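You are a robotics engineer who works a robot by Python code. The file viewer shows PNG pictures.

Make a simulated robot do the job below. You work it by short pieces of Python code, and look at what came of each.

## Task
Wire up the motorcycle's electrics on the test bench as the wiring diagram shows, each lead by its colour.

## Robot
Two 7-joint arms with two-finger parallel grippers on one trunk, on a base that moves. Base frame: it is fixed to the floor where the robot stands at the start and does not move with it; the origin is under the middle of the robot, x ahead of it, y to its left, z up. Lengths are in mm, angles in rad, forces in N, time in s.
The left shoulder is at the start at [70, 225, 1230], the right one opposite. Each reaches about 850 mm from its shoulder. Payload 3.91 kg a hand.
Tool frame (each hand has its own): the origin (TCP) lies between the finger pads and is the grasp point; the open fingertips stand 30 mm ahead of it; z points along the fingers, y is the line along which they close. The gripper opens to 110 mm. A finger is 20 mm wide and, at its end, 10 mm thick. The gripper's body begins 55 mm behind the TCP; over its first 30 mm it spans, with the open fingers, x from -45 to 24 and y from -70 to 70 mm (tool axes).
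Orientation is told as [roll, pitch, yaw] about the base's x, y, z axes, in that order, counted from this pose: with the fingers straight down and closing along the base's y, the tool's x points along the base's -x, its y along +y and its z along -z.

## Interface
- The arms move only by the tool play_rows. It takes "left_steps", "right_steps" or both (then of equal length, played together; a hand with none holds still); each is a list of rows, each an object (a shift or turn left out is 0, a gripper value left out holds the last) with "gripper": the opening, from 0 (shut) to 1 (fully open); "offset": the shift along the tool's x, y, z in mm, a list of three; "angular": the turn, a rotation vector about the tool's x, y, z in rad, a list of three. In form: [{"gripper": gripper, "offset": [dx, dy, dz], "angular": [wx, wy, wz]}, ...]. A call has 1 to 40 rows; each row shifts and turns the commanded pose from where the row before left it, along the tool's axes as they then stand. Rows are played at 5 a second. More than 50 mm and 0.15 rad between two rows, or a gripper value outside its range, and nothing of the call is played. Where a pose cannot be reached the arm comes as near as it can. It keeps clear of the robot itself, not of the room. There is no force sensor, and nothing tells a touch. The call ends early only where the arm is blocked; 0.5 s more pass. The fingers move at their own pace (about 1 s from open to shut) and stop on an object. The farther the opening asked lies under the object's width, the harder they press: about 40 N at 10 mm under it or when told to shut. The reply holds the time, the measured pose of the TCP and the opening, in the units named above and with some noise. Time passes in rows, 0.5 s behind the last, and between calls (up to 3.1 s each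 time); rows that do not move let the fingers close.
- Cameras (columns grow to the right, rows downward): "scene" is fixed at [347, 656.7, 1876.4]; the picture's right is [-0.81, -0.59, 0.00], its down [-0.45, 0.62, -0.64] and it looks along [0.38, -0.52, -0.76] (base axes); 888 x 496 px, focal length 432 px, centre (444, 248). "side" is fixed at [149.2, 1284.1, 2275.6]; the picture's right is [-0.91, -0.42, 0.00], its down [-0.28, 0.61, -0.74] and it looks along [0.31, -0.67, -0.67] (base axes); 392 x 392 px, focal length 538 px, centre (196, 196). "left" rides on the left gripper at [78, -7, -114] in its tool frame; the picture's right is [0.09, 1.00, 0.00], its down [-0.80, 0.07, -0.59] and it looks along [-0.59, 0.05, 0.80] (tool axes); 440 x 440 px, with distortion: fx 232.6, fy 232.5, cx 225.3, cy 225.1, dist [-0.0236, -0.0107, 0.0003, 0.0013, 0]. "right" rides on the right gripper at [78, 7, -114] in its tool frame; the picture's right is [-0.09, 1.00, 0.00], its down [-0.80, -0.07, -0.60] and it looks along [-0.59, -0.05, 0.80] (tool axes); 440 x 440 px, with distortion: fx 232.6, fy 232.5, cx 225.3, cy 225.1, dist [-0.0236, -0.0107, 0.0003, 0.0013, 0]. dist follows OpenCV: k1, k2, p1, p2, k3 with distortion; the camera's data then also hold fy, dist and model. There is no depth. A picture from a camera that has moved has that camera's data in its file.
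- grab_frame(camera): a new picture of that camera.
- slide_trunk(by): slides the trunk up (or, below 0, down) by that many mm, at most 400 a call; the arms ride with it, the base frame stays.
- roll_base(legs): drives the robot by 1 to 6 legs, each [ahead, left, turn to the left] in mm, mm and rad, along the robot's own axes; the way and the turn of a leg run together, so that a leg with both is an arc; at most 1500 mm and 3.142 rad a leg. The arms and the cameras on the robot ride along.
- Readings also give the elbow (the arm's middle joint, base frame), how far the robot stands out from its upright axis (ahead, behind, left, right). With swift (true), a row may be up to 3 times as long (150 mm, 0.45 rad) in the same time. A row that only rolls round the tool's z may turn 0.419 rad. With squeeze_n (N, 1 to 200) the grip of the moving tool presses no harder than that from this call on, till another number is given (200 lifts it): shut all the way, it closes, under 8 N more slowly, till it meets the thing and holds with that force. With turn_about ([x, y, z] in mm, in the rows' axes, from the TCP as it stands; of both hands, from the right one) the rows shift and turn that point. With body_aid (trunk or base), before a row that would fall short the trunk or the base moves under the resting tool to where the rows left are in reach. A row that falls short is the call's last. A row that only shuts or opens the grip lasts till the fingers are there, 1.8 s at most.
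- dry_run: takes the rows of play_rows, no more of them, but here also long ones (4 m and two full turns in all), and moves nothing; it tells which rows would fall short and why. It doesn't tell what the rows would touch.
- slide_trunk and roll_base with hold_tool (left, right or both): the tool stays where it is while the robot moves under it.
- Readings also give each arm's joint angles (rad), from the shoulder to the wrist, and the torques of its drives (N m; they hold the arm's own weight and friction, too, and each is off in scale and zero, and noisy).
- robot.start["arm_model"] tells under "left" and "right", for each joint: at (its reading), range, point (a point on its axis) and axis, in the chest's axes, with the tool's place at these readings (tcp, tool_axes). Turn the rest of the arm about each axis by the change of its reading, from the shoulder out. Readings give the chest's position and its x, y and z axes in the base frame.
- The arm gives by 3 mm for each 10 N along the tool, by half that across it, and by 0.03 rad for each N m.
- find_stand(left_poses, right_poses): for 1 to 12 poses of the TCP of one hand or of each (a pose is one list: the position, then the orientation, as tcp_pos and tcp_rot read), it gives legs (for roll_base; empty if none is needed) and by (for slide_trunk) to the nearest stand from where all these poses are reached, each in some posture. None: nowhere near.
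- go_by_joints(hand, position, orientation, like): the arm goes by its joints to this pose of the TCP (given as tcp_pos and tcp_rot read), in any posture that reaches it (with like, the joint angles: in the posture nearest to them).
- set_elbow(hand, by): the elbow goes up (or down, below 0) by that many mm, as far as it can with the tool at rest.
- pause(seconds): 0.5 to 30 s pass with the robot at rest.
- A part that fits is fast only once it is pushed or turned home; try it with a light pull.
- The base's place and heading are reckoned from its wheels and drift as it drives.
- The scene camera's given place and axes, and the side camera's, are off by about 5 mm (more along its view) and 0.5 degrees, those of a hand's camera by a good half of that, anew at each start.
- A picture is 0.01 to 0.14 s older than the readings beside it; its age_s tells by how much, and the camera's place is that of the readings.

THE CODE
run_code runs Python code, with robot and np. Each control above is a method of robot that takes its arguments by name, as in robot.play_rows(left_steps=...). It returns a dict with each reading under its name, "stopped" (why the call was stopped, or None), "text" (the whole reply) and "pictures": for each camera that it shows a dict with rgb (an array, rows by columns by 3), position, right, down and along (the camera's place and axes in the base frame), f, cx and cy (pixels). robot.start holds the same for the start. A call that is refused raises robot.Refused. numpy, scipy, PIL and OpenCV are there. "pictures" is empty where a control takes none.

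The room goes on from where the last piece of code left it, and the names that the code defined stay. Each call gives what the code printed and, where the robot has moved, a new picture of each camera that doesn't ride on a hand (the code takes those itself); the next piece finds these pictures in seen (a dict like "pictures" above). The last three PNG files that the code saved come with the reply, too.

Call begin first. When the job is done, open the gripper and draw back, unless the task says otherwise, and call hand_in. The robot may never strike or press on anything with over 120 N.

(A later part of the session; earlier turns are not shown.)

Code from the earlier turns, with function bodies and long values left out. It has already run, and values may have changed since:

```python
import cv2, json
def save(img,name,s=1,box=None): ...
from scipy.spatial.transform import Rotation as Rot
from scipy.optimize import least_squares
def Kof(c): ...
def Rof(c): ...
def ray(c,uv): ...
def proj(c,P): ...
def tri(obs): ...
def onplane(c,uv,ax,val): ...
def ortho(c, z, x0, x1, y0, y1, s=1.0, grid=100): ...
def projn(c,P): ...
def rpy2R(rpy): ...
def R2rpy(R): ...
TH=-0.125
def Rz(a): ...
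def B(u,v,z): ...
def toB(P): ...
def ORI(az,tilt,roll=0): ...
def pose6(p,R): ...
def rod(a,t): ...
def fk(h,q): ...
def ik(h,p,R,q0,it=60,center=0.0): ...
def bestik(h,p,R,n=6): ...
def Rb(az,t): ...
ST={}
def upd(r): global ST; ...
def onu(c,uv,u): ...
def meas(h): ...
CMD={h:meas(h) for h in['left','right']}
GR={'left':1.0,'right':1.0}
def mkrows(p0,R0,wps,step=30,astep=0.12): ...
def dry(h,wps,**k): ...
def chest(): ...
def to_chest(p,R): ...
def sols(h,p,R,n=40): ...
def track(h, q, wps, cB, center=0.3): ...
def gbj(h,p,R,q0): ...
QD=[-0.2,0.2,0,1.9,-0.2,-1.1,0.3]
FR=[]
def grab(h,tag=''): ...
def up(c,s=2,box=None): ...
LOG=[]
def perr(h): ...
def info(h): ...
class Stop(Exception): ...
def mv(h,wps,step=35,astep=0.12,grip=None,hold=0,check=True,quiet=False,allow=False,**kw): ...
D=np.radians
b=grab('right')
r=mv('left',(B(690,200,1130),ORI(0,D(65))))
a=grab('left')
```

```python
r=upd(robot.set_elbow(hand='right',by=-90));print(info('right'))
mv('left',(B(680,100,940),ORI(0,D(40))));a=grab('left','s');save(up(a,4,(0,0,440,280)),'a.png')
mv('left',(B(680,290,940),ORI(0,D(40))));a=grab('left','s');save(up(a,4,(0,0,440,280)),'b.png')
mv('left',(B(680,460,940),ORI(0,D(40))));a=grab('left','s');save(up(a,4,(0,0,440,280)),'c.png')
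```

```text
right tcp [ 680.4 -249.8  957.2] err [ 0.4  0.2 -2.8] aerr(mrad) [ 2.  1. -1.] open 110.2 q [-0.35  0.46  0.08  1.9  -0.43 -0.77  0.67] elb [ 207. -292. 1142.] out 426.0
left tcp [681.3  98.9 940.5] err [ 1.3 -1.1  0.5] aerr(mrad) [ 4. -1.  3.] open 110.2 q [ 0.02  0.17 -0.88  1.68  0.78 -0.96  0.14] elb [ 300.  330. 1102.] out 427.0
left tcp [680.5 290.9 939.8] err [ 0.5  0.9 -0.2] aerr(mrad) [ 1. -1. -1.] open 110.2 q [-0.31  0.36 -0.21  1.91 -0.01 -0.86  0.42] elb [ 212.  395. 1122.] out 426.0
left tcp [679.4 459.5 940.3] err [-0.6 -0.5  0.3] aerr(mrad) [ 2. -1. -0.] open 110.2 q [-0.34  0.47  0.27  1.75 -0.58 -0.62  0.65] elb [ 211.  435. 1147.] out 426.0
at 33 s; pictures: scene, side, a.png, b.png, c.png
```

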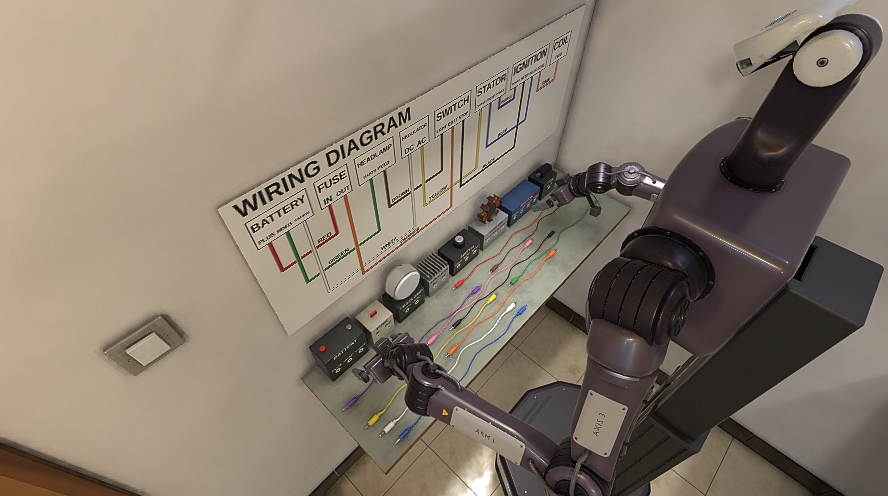

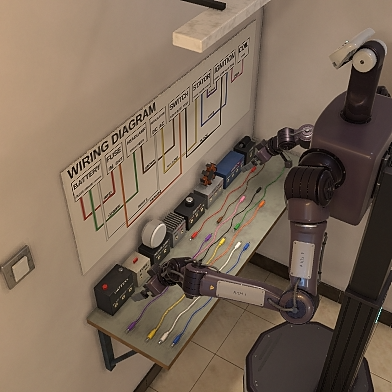

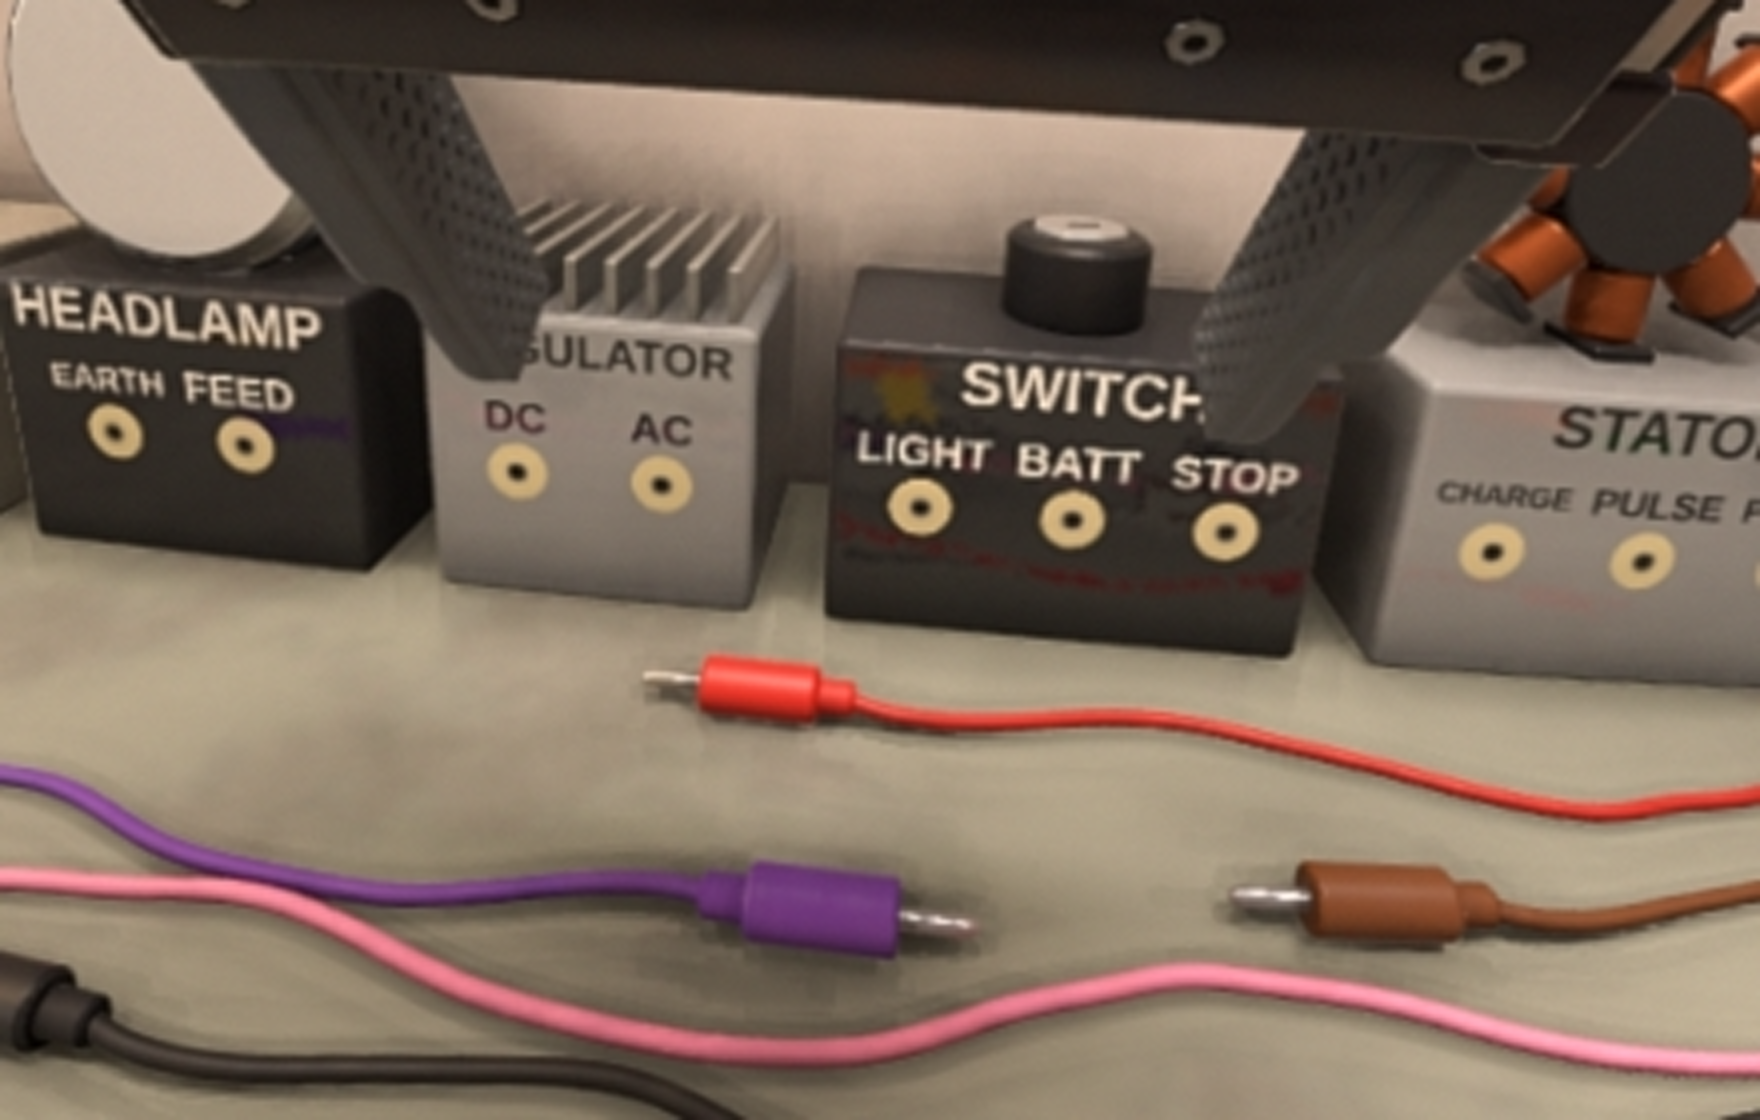

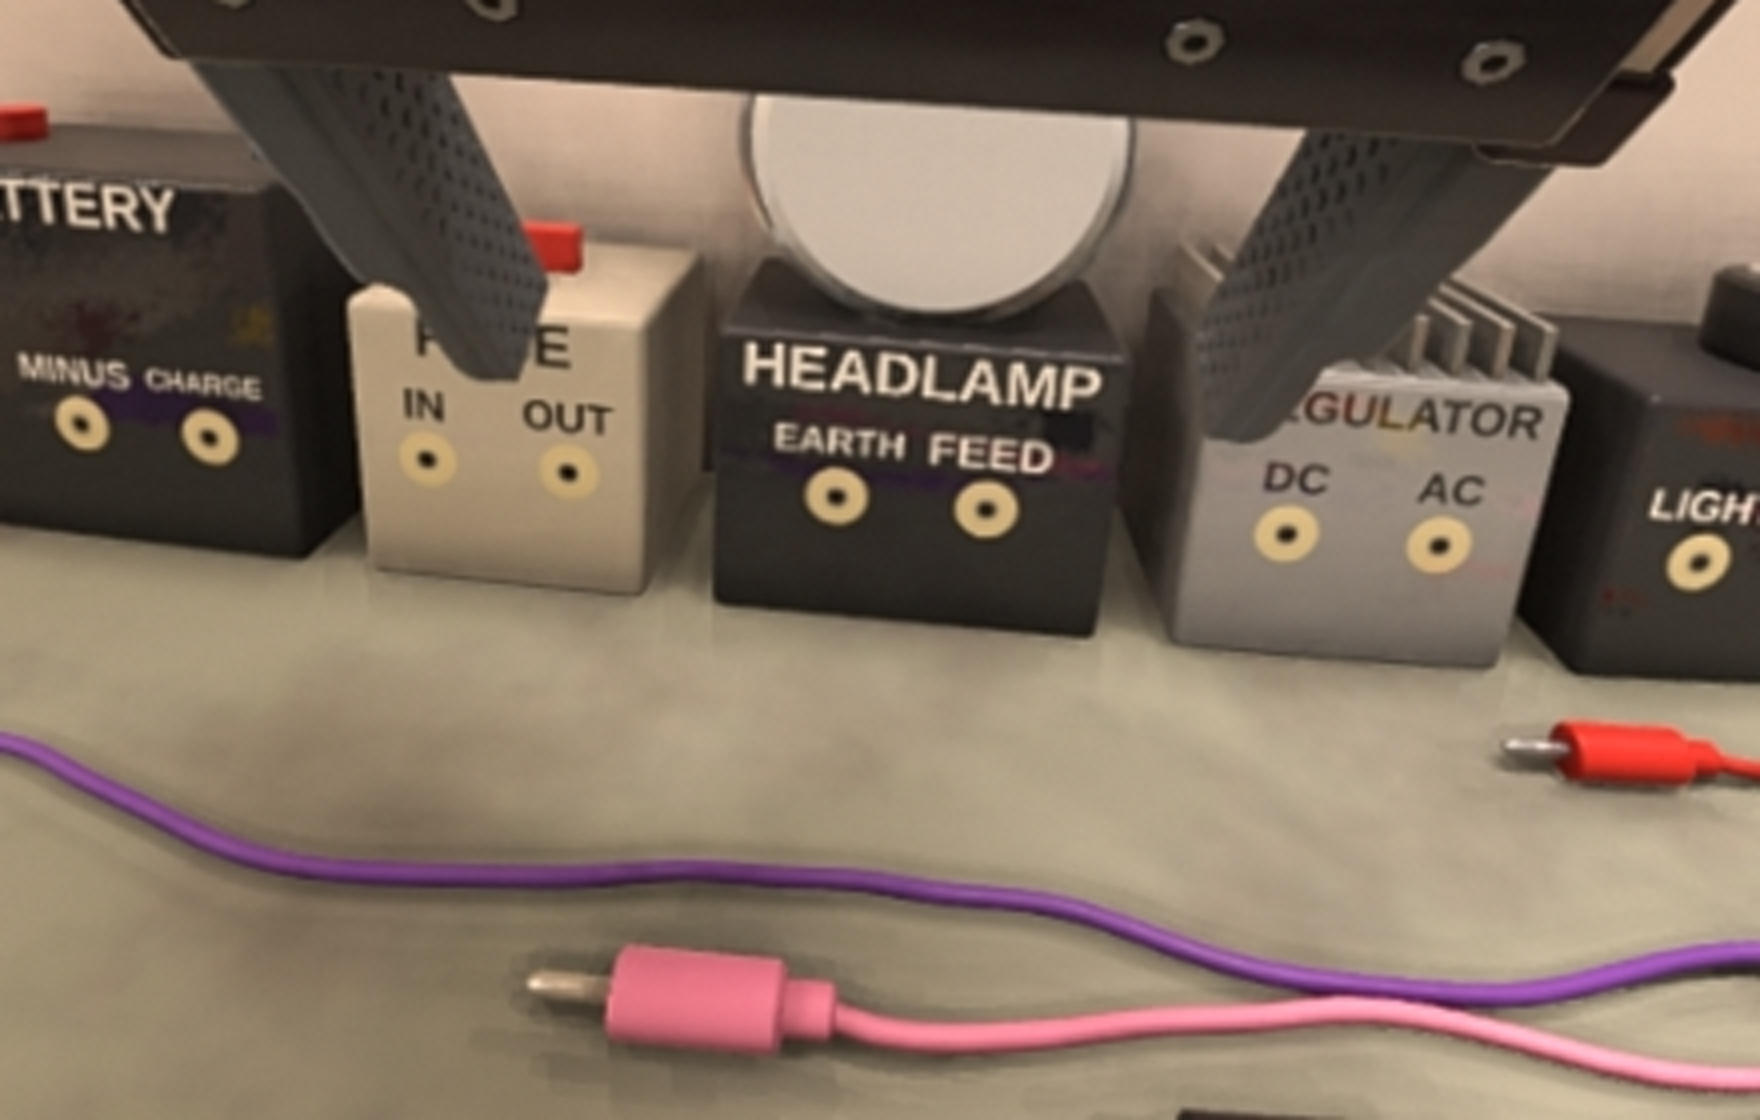

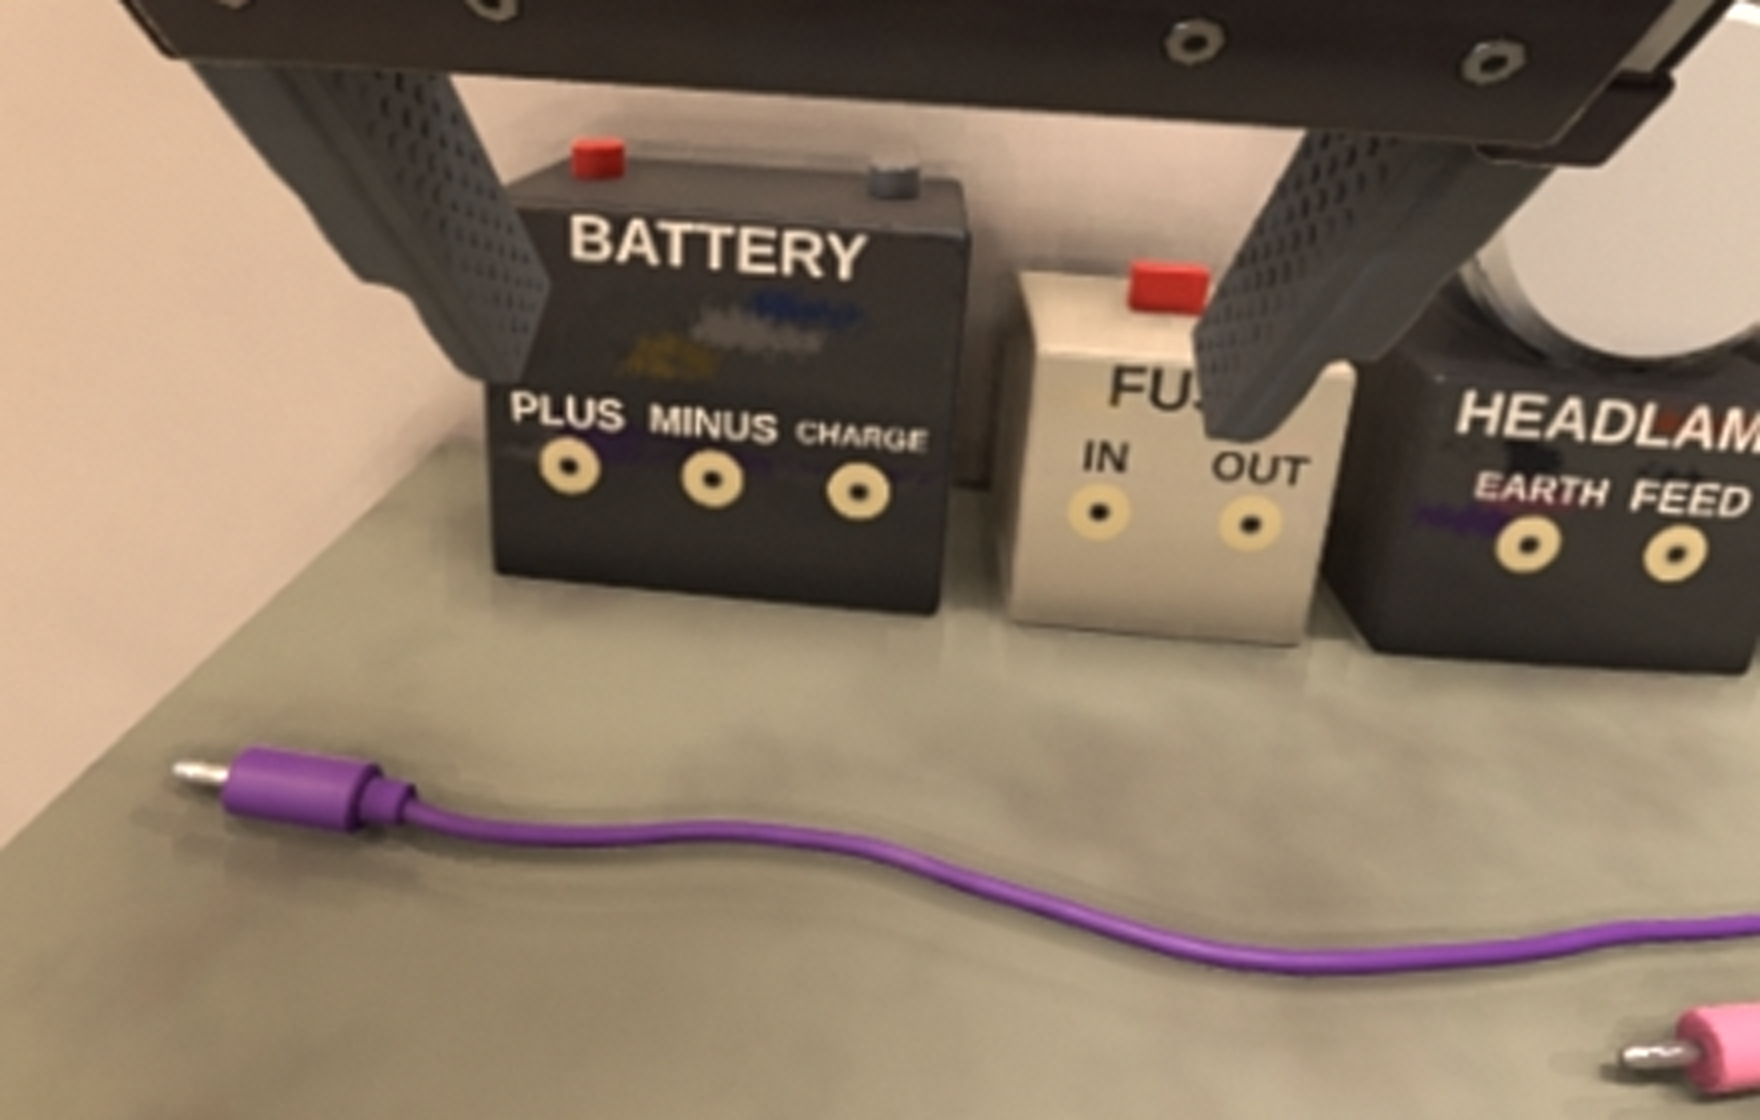

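```python
P=[];A=[]
for i in range(8):
    r=robot.grab_frame(camera='left');P.append(r['pictures']['left']['position']);A.append(r['pictures']['left']['along'])
print(r.keys(),np.std(P,0),np.std(A,0)*1000)
P=[];A=[]
for i in range(6):
    r=upd(robot.pause(seconds=0.5));P.append(r['left_tcp_pos']);A.append(r['left_tcp_rot'])
print(np.array(P),np.array(A)*1000)
views=[(720,500,890,0,30,0),(690,540,900,-25,40,0),(700,420,900,25,35,0),(720,400,880,0,20,0),(640,400,950,0,45,15),(715,320,890,0,35,-15),(700,300,900,-30,35,0),(720,230,890,0,25,0),(700,170,900,30,40,0),(650,200,980,0,30,0),(720,130,890,0,30,10),(700,120,900,-30,40,0),(720,30,890,0,30,0)]
for u,v,z,az,ti,ro in views:
    mv('left',(B(u,v,z),ORI(D(az),D(ti),D(ro))),hold=2);grab('left','s')
mv('left',(B(640,380,1000),ORI(0,D(30))))
```

```text
dict_keys(['stopped', 'text', 'taken', 'pictures']) [0. 0. 0.] [0. 0. 0.]
[[731.4 371.  940.4]
 [731.4 371.  940.4]
 [731.4 371.1 940.4]
 [731.4 371.1 940.4]
 [731.4 371.1 940.4]
 [731.4 371.  940.4]] [[   3. -699. -127.]
 [   3. -699. -127.]
 [   3. -699. -127.]
 [   3. -699. -127.]
 [   3. -699. -127.]
 [   3. -699. -127.]]
left tcp [719.6 500.8 889.2] err [-0.4  0.8 -0.8] aerr(mrad) [-5.  3. -1.] open 110.2 q [-0.03  0.53  0.18  1.35 -0.72 -0.67  0.64] elb [ 291.  446. 1140.] out 426.0
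left tcp [690.4 540.7 899.6] err [ 0.4  0.7 -0.4] aerr(mrad) [-4.  2.  0.] open 110.2 q [-0.07  0.7   0.24  1.16 -0.96 -0.16  0.31] elb [ 284.  491. 1175.] out 426.0
left tcp [700.1 419.1 900.4] err [ 0.1 -0.9  0.4] aerr(mrad) [ 0. -0. -5.] open 110.2 q [-0.2   0.34 -0.04  1.67  0.04 -0.93  0.59] elb [ 247.  388. 1117.] out 426.0
left tcp [719.  401.  880.2] err [-1.   1.   0.2] aerr(mrad) [-3.  2.  3.] open 110.2 q [ 0.03  0.24  0.18  1.44 -0.62 -1.07  0.47] elb [ 309.  369. 1108.] out 427.0
left tcp [640.9 400.5 950.4] err [0.9 0.5 0.4] aerr(mrad) [-1. -1.  0.] open 110.2 q [-0.51  0.51 -0.15  1.98  0.34 -0.76  0.31] elb [ 171.  437. 1159.] out 426.0
left tcp [714.6 319.3 889.8] err [-0.4 -0.7 -0.2] aerr(mrad) [-1. -3.  1.] open 110.2 q [-0.11  0.37  0.01  1.55 -0.66 -0.6   0.69] elb [ 267.  400. 1121.] out 427.0
left tcp [700.9 301.8 900. ] err [0.9 1.8 0. ] aerr(mrad) [-1.  4.  1.] open 110.2 q [-0.09  0.49 -0.11  1.61 -0.73 -0.61  0.49] elb [ 273.  431. 1135.] out 427.0
left tcp [719.2 230.1 890.6] err [-0.8  0.1  0.6] aerr(mrad) [ 2. -2.  3.] open 110.2 q [ 0.04  0.29 -0.39  1.58 -0.19 -1.09  0.66] elb [ 309.  372. 1110.] out 427.0
left tcp [699.3 169.8 901. ] err [-0.7 -0.2  1. ] aerr(mrad) [-4.  2.  0.] open 110.2 q [ 0.38  0.33 -1.26  1.45  0.89 -1.28  0.89] elb [ 393.  370. 1131.] out 427.0
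left tcp [649.3 201.3 980.6] err [-0.7  1.3  0.6] aerr(mrad) [3. 3. 1.] open 110.2 q [-0.14  0.42 -0.53  2.04  0.14 -1.26  0.53] elb [ 259.  406. 1121.] out 427.0
left tcp [721.  130.3 892.1] err [1.  0.3 2.1] aerr(mrad) [-0. -4. -2.] open 110.2 q [ 0.32  0.25 -1.01  1.41  0.41 -1.22  0.66] elb [ 380.  351. 1124.] out 428.0
left tcp [699.3 119.6 901. ] err [-0.7 -0.4  1. ] aerr(mrad) [-0. -1. -4.] open 110.2 q [ 0.1   0.45 -0.72  1.63 -0.22 -0.7   0.57] elb [ 326.  410. 1128.] out 427.0
left tcp [719.1  30.4 891. ] err [-0.9  0.4  1. ] aerr(mrad) [ 2. -0.  0.] open 110.2 q [ 0.31  0.05 -0.97  1.29  0.34 -1.1   0.67] elb [ 382.  290. 1117.] out 428.0
left tcp [641.2 381.1 999.6] err [ 1.2  1.1 -0.4] aerr(mrad) [-2. -2. -3.] open 110.2 q [-0.23 -0.07  0.51  2.06 -0.94 -1.2   0.49] elb [ 226.  284. 1103.] out 427.0
at 61 s; pictures: scene, side
```

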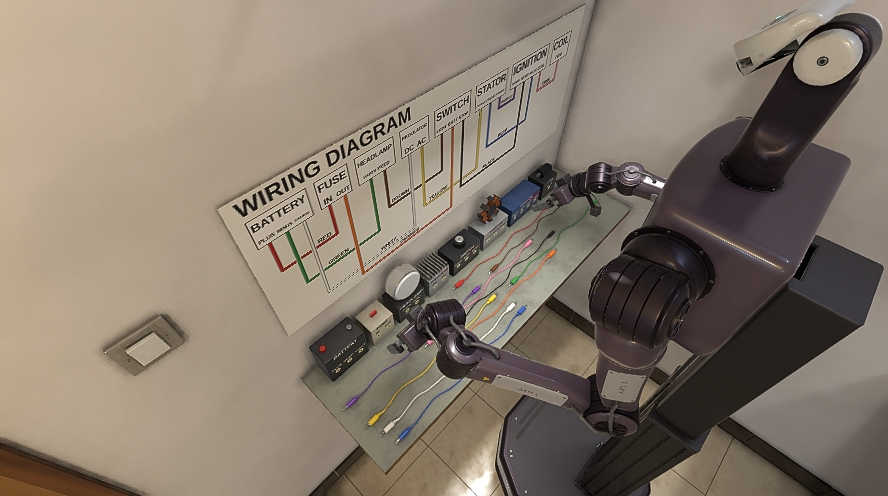

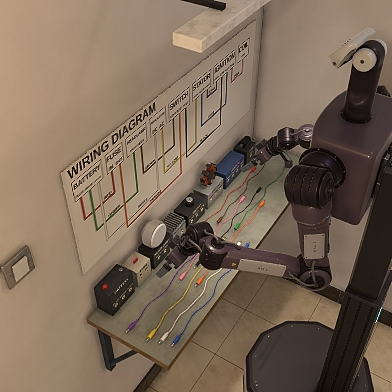

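```python
views=[(720,-380,890,0,30,0),(700,-380,900,-25,40,0),(700,-330,900,20,35,0),(720,-290,880,0,20,0),(640,-250,950,0,45,15),(715,-210,890,0,35,-15),(700,-170,900,-30,35,0),(720,-120,890,0,25,0),(700,-100,900,30,40,0),(650,-50,980,0,30,0),(720,-30,890,0,30,10),(700,30,900,-15,40,0),(720,100,890,0,30,0)]
for u,v,z,az,ti,ro in views:
    mv('right',(B(u,v,z),ORI(D(az),D(ti),D(ro))),hold=2);grab('right','s')
mv('right',(B(640,-200,1000),ORI(0,D(30))))
def sheet(cs,name,n=4,s=1,box=(0,0,440,280)):
    ims=[up(c,s,box).copy() for c in cs]
    for im,c in zip(ims,cs):cv2.putText(im,str(c['id']),(5,18),0,.6,(255,255,0),2)
    while len(ims)%n:ims.append(np.zeros_like(ims[0]))
    save(np.vstack([np.hstack(ims[i:i+n]) for i in range(0,len(ims),n)]),name)
sheet([c for c in FR if c['tag']=='s' and c['hand']=='left'],'a.png')
sheet([c for c in FR if c['tag']=='s' and c['hand']=='right'],'b.png')
```

```text
right tcp [ 719.  -380.7  888.5] err [-1.  -0.7 -1.5] aerr(mrad) [-2. -4. -6.] open 110.2 q [-0.01  0.57  0.14  1.31 -0.71 -0.63  0.64] elb [ 294. -321. 1148.] out 533.0
right tcp [ 700.9 -380.6  899.9] err [ 0.9 -0.6 -0.1] aerr(mrad) [ 1.  3. -2.] open 110.2 q [-0.21  0.46  0.1   1.55 -0.15 -0.73  0.71] elb [ 238. -295. 1134.] out 515.0
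right tcp [ 699.4 -332.2  898.8] err [-0.6 -2.2 -1.2] aerr(mrad) [ 2.  1. -6.] open 110.2 q [-0.1   0.66  0.09  1.42 -0.81 -0.4   0.54] elb [ 271. -344. 1164.] out 532.0
right tcp [ 721.  -290.4  879.9] err [ 1.  -0.4 -0.1] aerr(mrad) [-5. -5. -2.] open 110.2 q [ 0.09  0.5  -0.04  1.36 -0.79 -0.88  0.84] elb [ 318. -300. 1138.] out 462.0
right tcp [ 640.2 -252.1  949. ] err [ 0.2 -2.1 -1. ] aerr(mrad) [ 4. -2. -3.] open 110.2 q [-0.49  0.5   0.24  1.86 -0.66 -0.35  0.74] elb [ 170. -304. 1161.] out 466.0
right tcp [ 717.3 -212.1  889.4] err [ 2.3 -2.1 -0.6] aerr(mrad) [-4. -3. -2.] open 110.2 q [-0.06  0.41 -0.43  1.59  0.34 -0.94  0.31] elb [ 277. -266. 1120.] out 411.0
right tcp [ 701.9 -170.8  899.1] err [ 1.9 -0.8 -0.9] aerr(mrad) [-0. -4. -5.] open 110.2 q [-0.05  0.27 -0.48  1.62  0.65 -1.03  0.44] elb [ 280. -230. 1108.] out 369.0
right tcp [ 720.9 -120.6  889.7] err [ 0.9 -0.6 -0.3] aerr(mrad) [ 2. -6. -4.] open 110.2 q [-0.04  0.13 -0.2   1.58 -0.04 -1.08  0.27] elb [ 286. -190. 1101.] out 318.0
right tcp [701.7 -99.1 899.6] err [ 1.7  0.9 -0.4] aerr(mrad) [ 3. -4.  0.] open 110.2 q [-0.16  0.16 -0.02  1.64 -0.58 -0.7   0.12] elb [ 249. -202. 1103.] out 326.0
right tcp [651.  -48.7 980.8] err [1.  1.3 0.8] aerr(mrad) [-4.  2. -2.] open 110.2 q [-0.11  0.34 -0.63  1.99  0.46 -1.26  0.24] elb [ 259. -244. 1115.] out 385.0
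right tcp [723.6 -30.9 889.5] err [ 3.6 -0.9 -0.5] aerr(mrad) [-1. -0. -7.] open 110.2 q [-0.06 -0.03 -0.21  1.55 -0.05 -0.95  0.2 ] elb [ 276. -141. 1101.] out 281.0
right tcp [702.3  28.4 899.2] err [ 2.3 -1.6 -0.8] aerr(mrad) [-2. -3. -6.] open 110.2 q [ 0.07 -0.05 -0.81  1.37  0.95 -0.82  0.16] elb [ 309. -128. 1102.] out 288.0
right tcp [723.2 100.  889.9] err [ 3.2  0.  -0.1] aerr(mrad) [ 1. -4. -7.] open 110.2 q [ 0.2  -0.12 -0.78  1.24  0.59 -0.99  0.23] elb [ 349. -108. 1113.] out 285.0
right tcp [ 641.1 -199.8  999.7] err [ 1.1  0.2 -0.3] aerr(mrad) [ 3. -4. -6.] open 110.2 q [-0.33 -0.15  0.25  2.13 -0.32 -1.25  0.03] elb [ 199. -117. 1114.] out 335.0
at 87 s; pictures: scene, side, a.png, b.png
```

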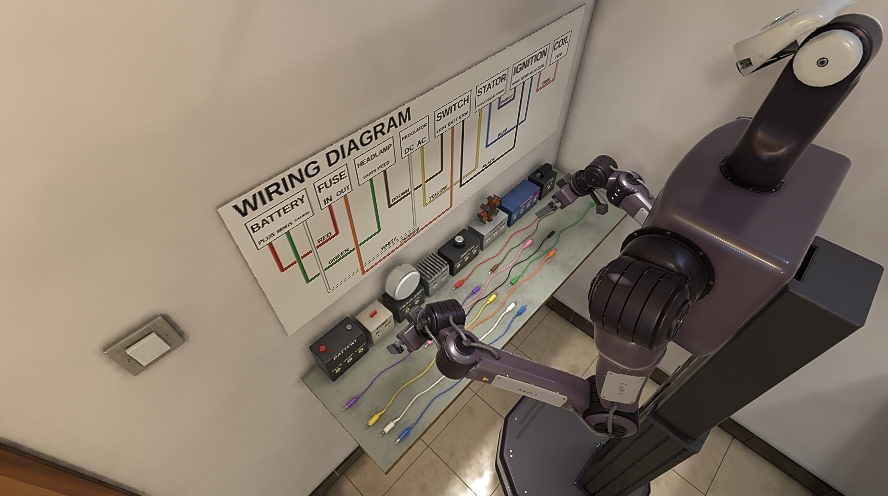

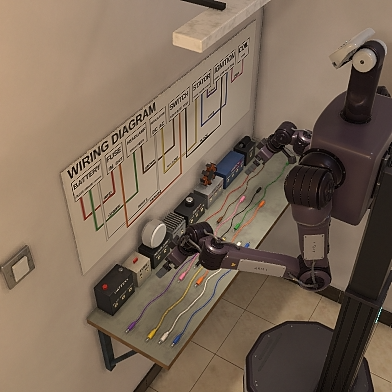

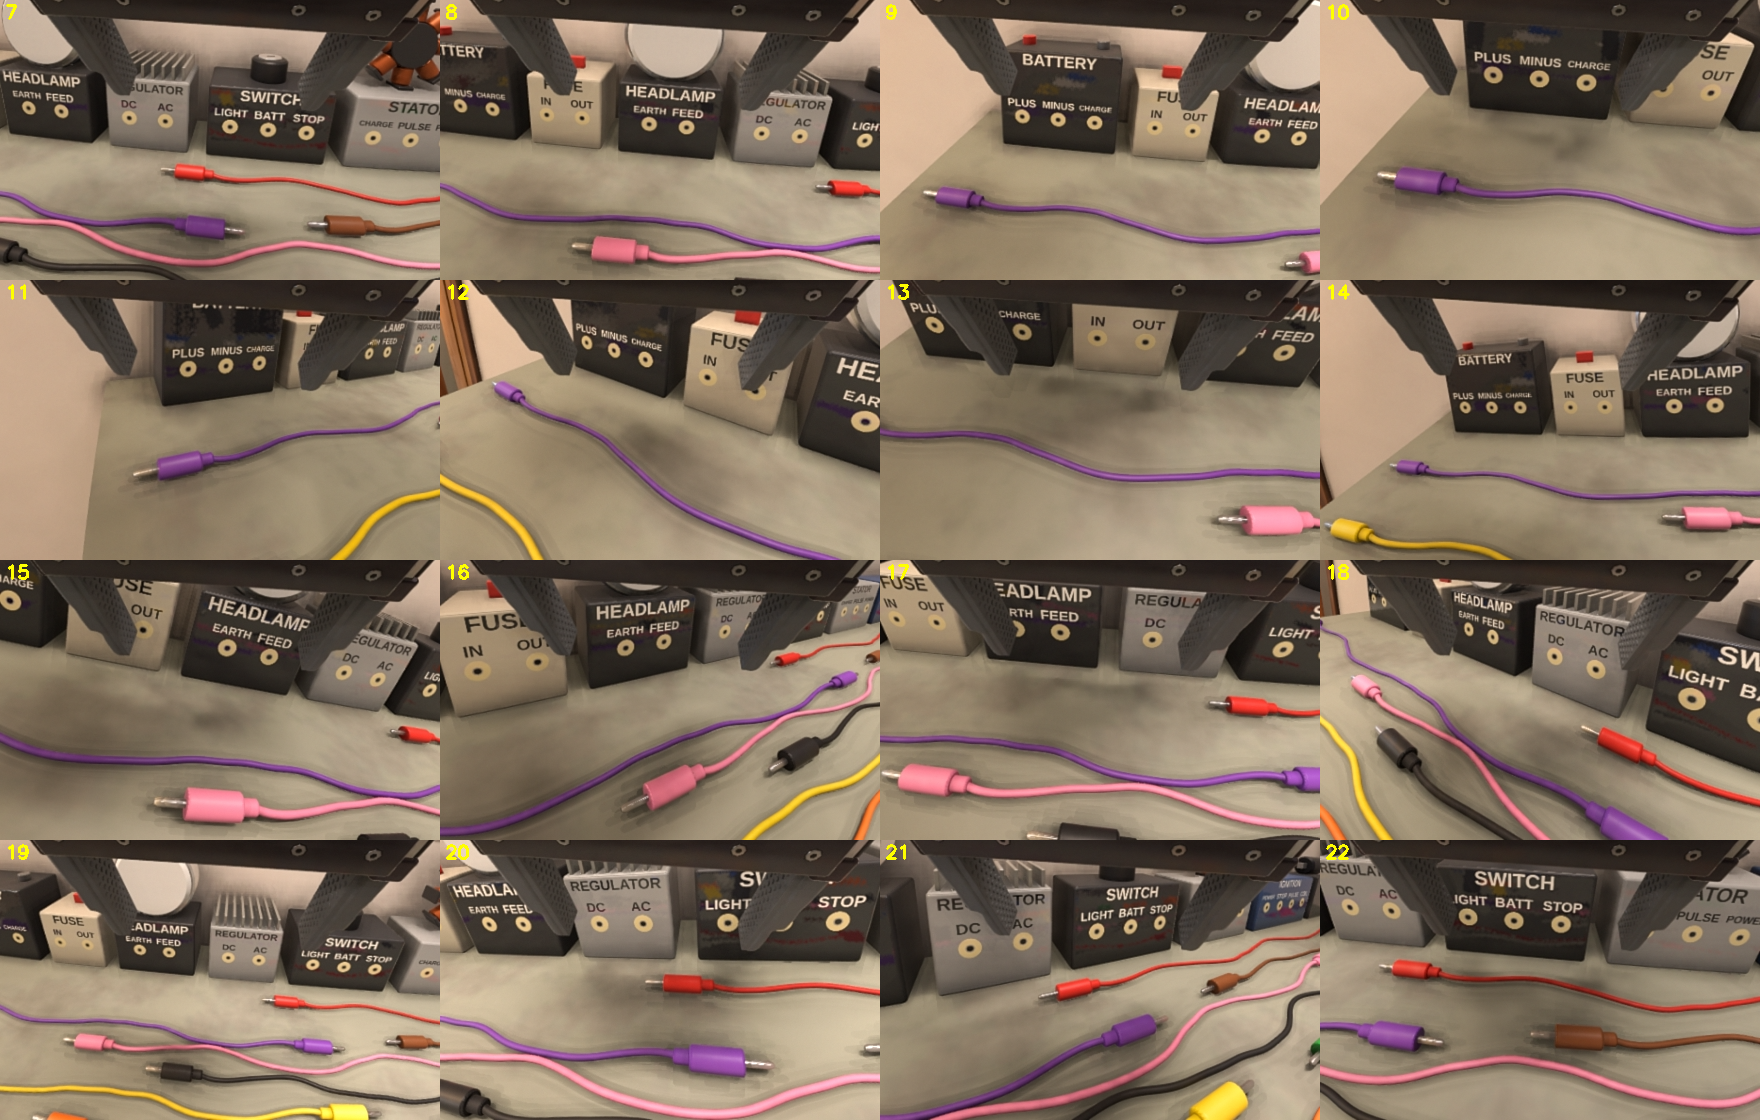

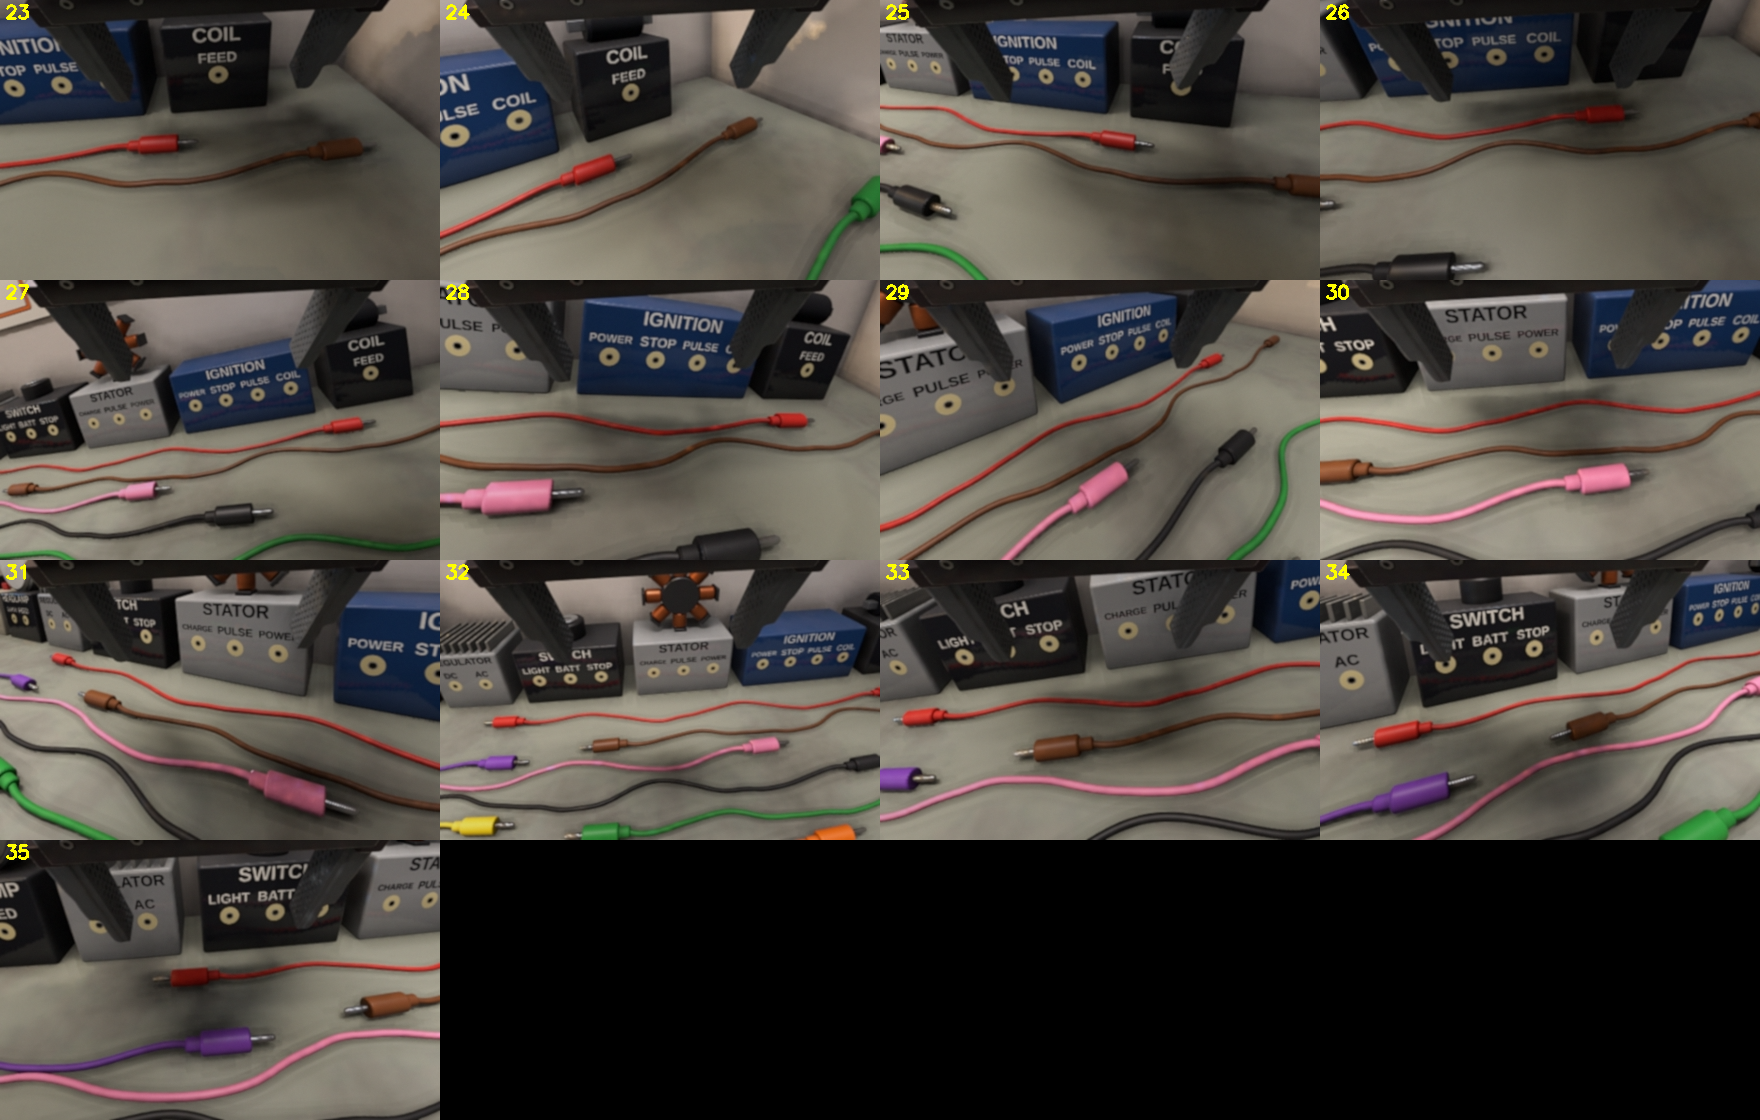

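```python
def U4(X,Y,s=4,box=(0,0,440,280)): return (box[2]-(X+.5)/s-.5,box[3]-(Y+.5)/s-.5)
print([(c['id'],c['hand'],c['tag']) for c in FR[:8]])
for o in [[(7,114,431),(8,836,496),(9,1528,544)],[(7,661,484),(8,1439,545)],[(8,82,423),(9,713,479)]]:
    P,e=tri([(FR[i],U4(x,y)) for i,x,y in o]);print(toB(P),e)
man={9:[(0,570,465),(1,713,479),(2,858,491),(3,1099,511),(4,1250,524)],8:[(5,836,496),(6,986,510),(7,1286,533),(8,1439,545)],7:[(9,920,507),(10,1072,520),(11,1225,531),(12,1492,552),(13,1643,561)],5:[(14,364,576),(15,621,556),(16,768,545),(17,911,533),(18,1053,521),(19,1365,491)]}
UF=toB(tri([(FR[i],U4(x,y)) for i,x,y in [(7,114,431),(8,836,496),(9,1528,544)]])[0])[0]
S0=np.zeros((20,3))
for i,ls in man.items():
    for k,x,y in ls:S0[k]=onu(FR[i],U4(x,y),UF)
print(S0)
```

```text
[(0, 'left', ''), (1, 'right', ''), (2, 'left', ''), (3, 'right', ''), (4, 'left', ''), (5, 'right', ''), (6, 'left', ''), (7, 'left', 's')]
[754.93 295.63 856.15] [0.4, 0.3, 0.5]
[752.52 148.19 856.65] [0.2, 0.2]
[755.66 497.67 856.65] [0.1, 0.1]
[[ 754.93  534.24  857.41]
 [ 754.93  497.52  856.99]
 [ 754.93  460.97  857.09]
 [ 754.93  401.31  857.  ]
 [ 754.93  364.3   856.66]
 [ 754.93  295.37  856.14]
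 [ 754.93  257.98  855.68]
 [ 754.93  184.3   855.78]
 [ 754.93  146.69  855.49]
 [ 754.93   83.98  854.54]
 [ 754.93   46.64  854.28]
 [ 754.93    9.44  854.45]
 [ 754.93  -55.66  853.8 ]
 [ 754.93  -93.22  853.81]
 [ 754.93 -129.15  862.3 ]
 [ 754.93 -192.21  861.93]
 [ 754.93 -228.69  861.36]
 [ 754.93 -264.76  861.04]
 [ 754.93 -301.27  860.62]
 [ 754.93 -384.84  860.22]]
at 87 s; pictures: none, as the robot has not moved
```

```python
def facepatch(c,Pb,half=14,s=5):
    g=(np.arange(-half*s,half*s+1))/s
    V,Z=np.meshgrid(-g,-g)
    P=np.stack([np.full_like(V,Pb[0]),Pb[1]+V,Pb[2]+Z],-1).reshape(-1,3)@Rz(TH).T
    uv=projn(c,P).reshape(V.shape+(2,)).astype(np.float32)
    return cv2.remap(c['rgb'],uv[...,0],uv[...,1],cv2.INTER_CUBIC,borderValue=0),uv
def detsock(c,Pb,half=20,s=4):
    im,uv=facepatch(c,Pb,half,s)
    g=im.astype(np.float32);g=(g[...,0]+g[...,1])/2
    n=int(6.5*s);yy,xx=np.mgrid[-n:n+1,-n:n+1];rr=np.hypot(xx,yy)/s
    T=cv2.GaussianBlur((rr>2.3).astype(np.float32),(0,0),0.8*s);mask=(rr<6.0).astype(np.float32)
    Tm=(T-(T*mask).sum()/mask.sum())*mask;Tm/=np.linalg.norm(Tm)
    m1=cv2.filter2D(g,-1,mask)/mask.sum();m2=cv2.filter2D(g*g,-1,mask)/mask.sum()
    sc_=cv2.filter2D(g,-1,Tm)/np.sqrt(np.maximum(m2-m1*m1,30)*mask.sum())
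    sc_[:n]=0;sc_[-n:]=0;sc_[:,:n]=0;sc_[:,-n:]=0
    y,x=np.unravel_index(sc_.argmax(),sc_.shape)
    def sub(a,b,c_):
        d=a-2*b+c_;return 0 if d==0 else .5*(a-c_)/d
    xs=x+sub(*sc_[y,x-1:x+2]);ys=y+sub(*sc_[y-1:y+2,x])
    P=np.array([Pb[0],Pb[1]-(xs/s-half),Pb[2]-(ys/s-half)])
    return projn(c,B(*P))[0],float(sc_[y,x]),P
OBS=[]
for c in FR[5:]:
    if c['id']==6:continue
    for k in range(20):
        Pb=S0[k].copy();Pb[2]=856 if c['hand']=='left' else 859
        uv=projn(c,B(*Pb))[0];d=toB(B(*Pb)-c['position'])
        if not(6<uv[0]<434 and 6<uv[1]<270) or np.linalg.norm(d)>340 or abs(d[1])>1.3*d[0]:continue
        p,s_,P=detsock(c,Pb,half=17)
        if s_>0.9: OBS.append((c['id'],k,p,s_))
print(len(OBS))
def corrcam(c,cal,dp=None):
    # cal: 3 shift + 3 rotvec in the camera's own axes
    R=Rof(c);p=np.array(c['position'],float)+R@cal[:3];R=R@Rot.from_rotvec(cal[3:6]).as_matrix()
    o=dict(c);o['position']=p;o['right'],o['down'],o['along']=R.T
    if len(cal)>6:
        o['f']=c['f']*(1+cal[6]);o['fy']=c['fy']*(1+cal[6]);o['cx']=c['cx']+cal[7];o['cy']=c['cy']+cal[8]
    return o
def bundle(h,intr=False):
    ob=[o for o in OBS if FR[o[0]]['hand']==h];ks=sorted({o[1] for o in ob});ids=sorted({o[0] for o in ob})
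    nc=9 if intr else 6
    def res(x):
        cal=x[:nc];S=x[nc:].reshape(-1,3);out=[]
        for i in ids:
            oo=[o for o in ob if o[0]==i]
            out.append((projn(corrcam(FR[i],cal),S[[ks.index(o[1]) for o in oo]]@Rz(TH).T)-np.array([o[2] for o in oo])).ravel())
        return np.r_[np.concatenate(out),cal[:3]/3*.2,cal[3:6]/.005*.2,(S-S0[ks]).ravel()*.002]
    s=least_squares(res,np.r_[np.zeros(nc),S0[ks].ravel()],loss='soft_l1',f_scale=.4,x_scale='jac')
    r_=res(s.x)[:2*len(ob)].reshape(-1,2)
    print(h,'cal',s.x[:3],s.x[3:6]*1000,s.x[6:nc],'rms',np.sqrt((r_**2).mean()),'med',np.median(np.abs(r_)))
    j=0
    for i in ids:
        n=sum(o[0]==i for o in ob);print('  ',i,n,r_[j:j+n].mean(0),r_[j:j+n].std(0));j+=n
    return s.x[:nc],dict(zip(ks,s.x[nc:].reshape(-1,3))),{k:sum(o[1]==k for o in ob) for k in ks}
CAL={};SK={}
for h in['left','right']:
    CAL[h],SK[h],cnt=bundle(h)
    for k in SK[h]:print(k,SK[h][k],cnt[k])
```

```text
159
left cal [1.13 1.22 6.72] [ 2.96 -0.02  2.62] [] rms 0.5675708171915621 med 0.22676450203053378
   7 9 [-0.03  0.13] [0.15 0.38]
   8 9 [ 0.41 -0.16] [0.72 0.14]
   9 7 [-0.44 -0.14] [0.18 0.08]
   10 4 [ 0.61 -0.32] [0.28 0.07]
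   11 3 [-0.2  -0.16] [0.04 0.1 ]
   12 5 [0.14 0.43] [0.21 0.23]
   13 5 [-0.77  0.14] [0.21 0.21]
   14 7 [ 0.31 -0.15] [0.12 0.22]
   15 6 [0.05 0.78] [0.18 0.25]
   16 5 [0.67 0.13] [0.37 0.19]
   17 5 [-0.72  0.2 ] [0.49 0.08]
   18 5 [ 0.36 -0.22] [0.28 0.14]
   19 6 [-1.15 -0.04] [0.63 0.16]
   20 6 [-0.04  0.55] [0.34 0.12]
   21 5 [-0.4  -0.02] [0.84 0.12]
   22 7 [ 0.13 -1.13] [0.14 0.57]
0 [761.72 536.23 855.89] 6
1 [761.7  499.14 855.79] 6
2 [761.42 462.16 855.56] 8
3 [761.4  402.48 855.25] 7
4 [760.86 365.33 855.34] 8
5 [760.89 296.94 854.86] 10
6 [760.83 260.18 854.69] 11
7 [759.92 187.12 854.77] 10
8 [759.5  150.04 854.82] 8
9 [760.27  85.81 853.95] 8
10 [760.15  48.61 853.88] 4
11 [760.33  11.44 853.38] 4
12 [757.99 -51.73 854.21] 1
13 [760.11 -90.33 853.88] 2
14 [ 756.35 -123.97  856.34] 1
right cal [ 0.76 -2.84  1.17] [ 4.14  2.37 -7.63] [] rms 0.602367120868677 med 0.2790542290313027
   5 8 [ 0.54 -0.58] [0.33 0.26]
   23 3 [-0.15 -0.  ] [0.13 0.07]
   24 3 [-0.27  0.43] [0.28 0.18]
   25 2 [ 0.38 -0.03] [0.1  0.08]
   26 2 [ 0.61 -0.49] [0.2  0.03]
   27 7 [-0.34  0.37] [0.33 0.25]
   28 5 [-0.21 -0.28] [0.15 0.12]
   29 5 [ 0.7  -0.02] [0.85 0.28]
   30 5 [0.09 1.7 ] [0.26 0.03]
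   31 5 [-0.22  0.4 ] [0.27 0.29]
   32 7 [-0.14  0.05] [0.51 0.15]
   33 4 [-0.12 -0.83] [0.   0.29]
   34 5 [-0.52  0.07] [0.41 0.38]
   35 4 [ 0.49 -0.1 ] [0.65 0.2 ]
8 [756.92 150.95 855.67] 3
9 [757.2   87.06 855.75] 3
10 [757.8   50.48 855.03] 3
11 [758.85  14.22 854.14] 5
12 [759.08 -50.48 854.48] 6
13 [757.53 -88.16 854.94] 7
14 [ 759.84 -124.74  853.5 ] 6
15 [ 757.9  -189.85  854.82] 6
16 [ 756.76 -226.61  855.3 ] 5
17 [ 756.9  -263.52  855.14] 9
18 [ 757.01 -300.69  854.99] 7
19 [ 756.25 -384.53  855.63] 5
at 87 s; pictures: none, as the robot has not moved
```

```python
MOUNT={}
for h in['left','right']:
    ps=[];Rs=[]
    for c in FR:
        if c['hand']==h and c['tag']=='s':
            p,R=c['tcp'];ps.append(R.T@(c['position']-p));Rs.append(R.T@Rof(c))
    MOUNT[h]=(np.mean(ps,0),Rot.from_matrix(Rs).mean().as_matrix());print(h,MOUNT[h][0],np.std(ps,0))
def toolcam(h,cal=None):
    c0=[c for c in FR if c['hand']==h][0]
    c=dict(c0);c['position']=MOUNT[h][0];c['right'],c['down'],c['along']=MOUNT[h][1].T
    return corrcam(c,CAL[h] if cal is None else cal)
ims=[]
for h,i in [('left',21),('right',30)]:
    i={'left':2,'right':3}[h]
    c=FR[i];s=8
    for box in [(110,150,170,215),(280,150,340,215)]:
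        im=cv2.resize(c['rgb'][box[1]:box[3],box[0]:box[2]],None,fx=s,fy=s,interpolation=cv2.INTER_CUBIC)
        im=(255*(im/255.)**.6).astype(np.uint8)
        for cal,col in[(np.zeros(6),(255,0,0)),(CAL[h],(0,255,0))]:
            for sy in(-1,1):
                pts=projn(toolcam(h,cal),np.array([[10,55.1*sy,0],[10,55.1*sy,30],[-10,55.1*sy,30],[-10,55.1*sy,0]]))
                q=((pts-box[:2]+.5)*s-.5).round().astype(np.int32);cv2.polylines(im,[q],False,col,1)
        ims.append(im)
save(np.vstack([np.hstack(ims[:2]),np.hstack(ims[2:])]),'a.png')
def cc(c): return corrcam(c,CAL[c['hand']])
# bottom corners of the parts
for i,x,y in [(9,497,572),(9,936,613),(9,1299,645),(8,716,601),(8,1093,636),(8,1495,666),(7,827,615),(7,1292,657),(5,558,672),(5,1130,622),(5,1488,582)]:
    print(i,onu(cc(FR[i]),U4(x,y),761 if i!=5 else 757))
print('tops')
for i,x,y in [(9,968,238),(9,1035,358),(8,728,332),(7,840,345),(5,518,414),(5,1522,335)]:
    print(i,onu(cc(FR[i]),U4(x,y),761 if i!=5 else 757))
```

```text
left [  78.17   -6.99 -113.95] [0.51 0.76 1.15]
right [  78.98    7.13 -113.37] [0.95 0.85 0.85]
9 [761.   556.37 823.43]
9 [761.   440.74 823.08]
9 [761.   348.23 822.14]
8 [761.   326.8  821.96]
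8 [761.   229.38 821.09]
8 [761.   126.81 820.68]
7 [761.   107.34 820.45]
7 [761.   -10.9  818.91]
5 [ 757.   -170.61  823.47]
5 [ 757.   -322.01  823.18]
5 [ 757.   -424.23  823.86]
tops
9 [761.   440.83 923.01]
9 [761.   422.69 894.84]
8 [761.   325.02 896.61]
7 [761.   107.36 894.68]
5 [ 757.   -170.8   896.76]
5 [ 757.   -424.05  896.96]
at 87 s; pictures: a.png
```

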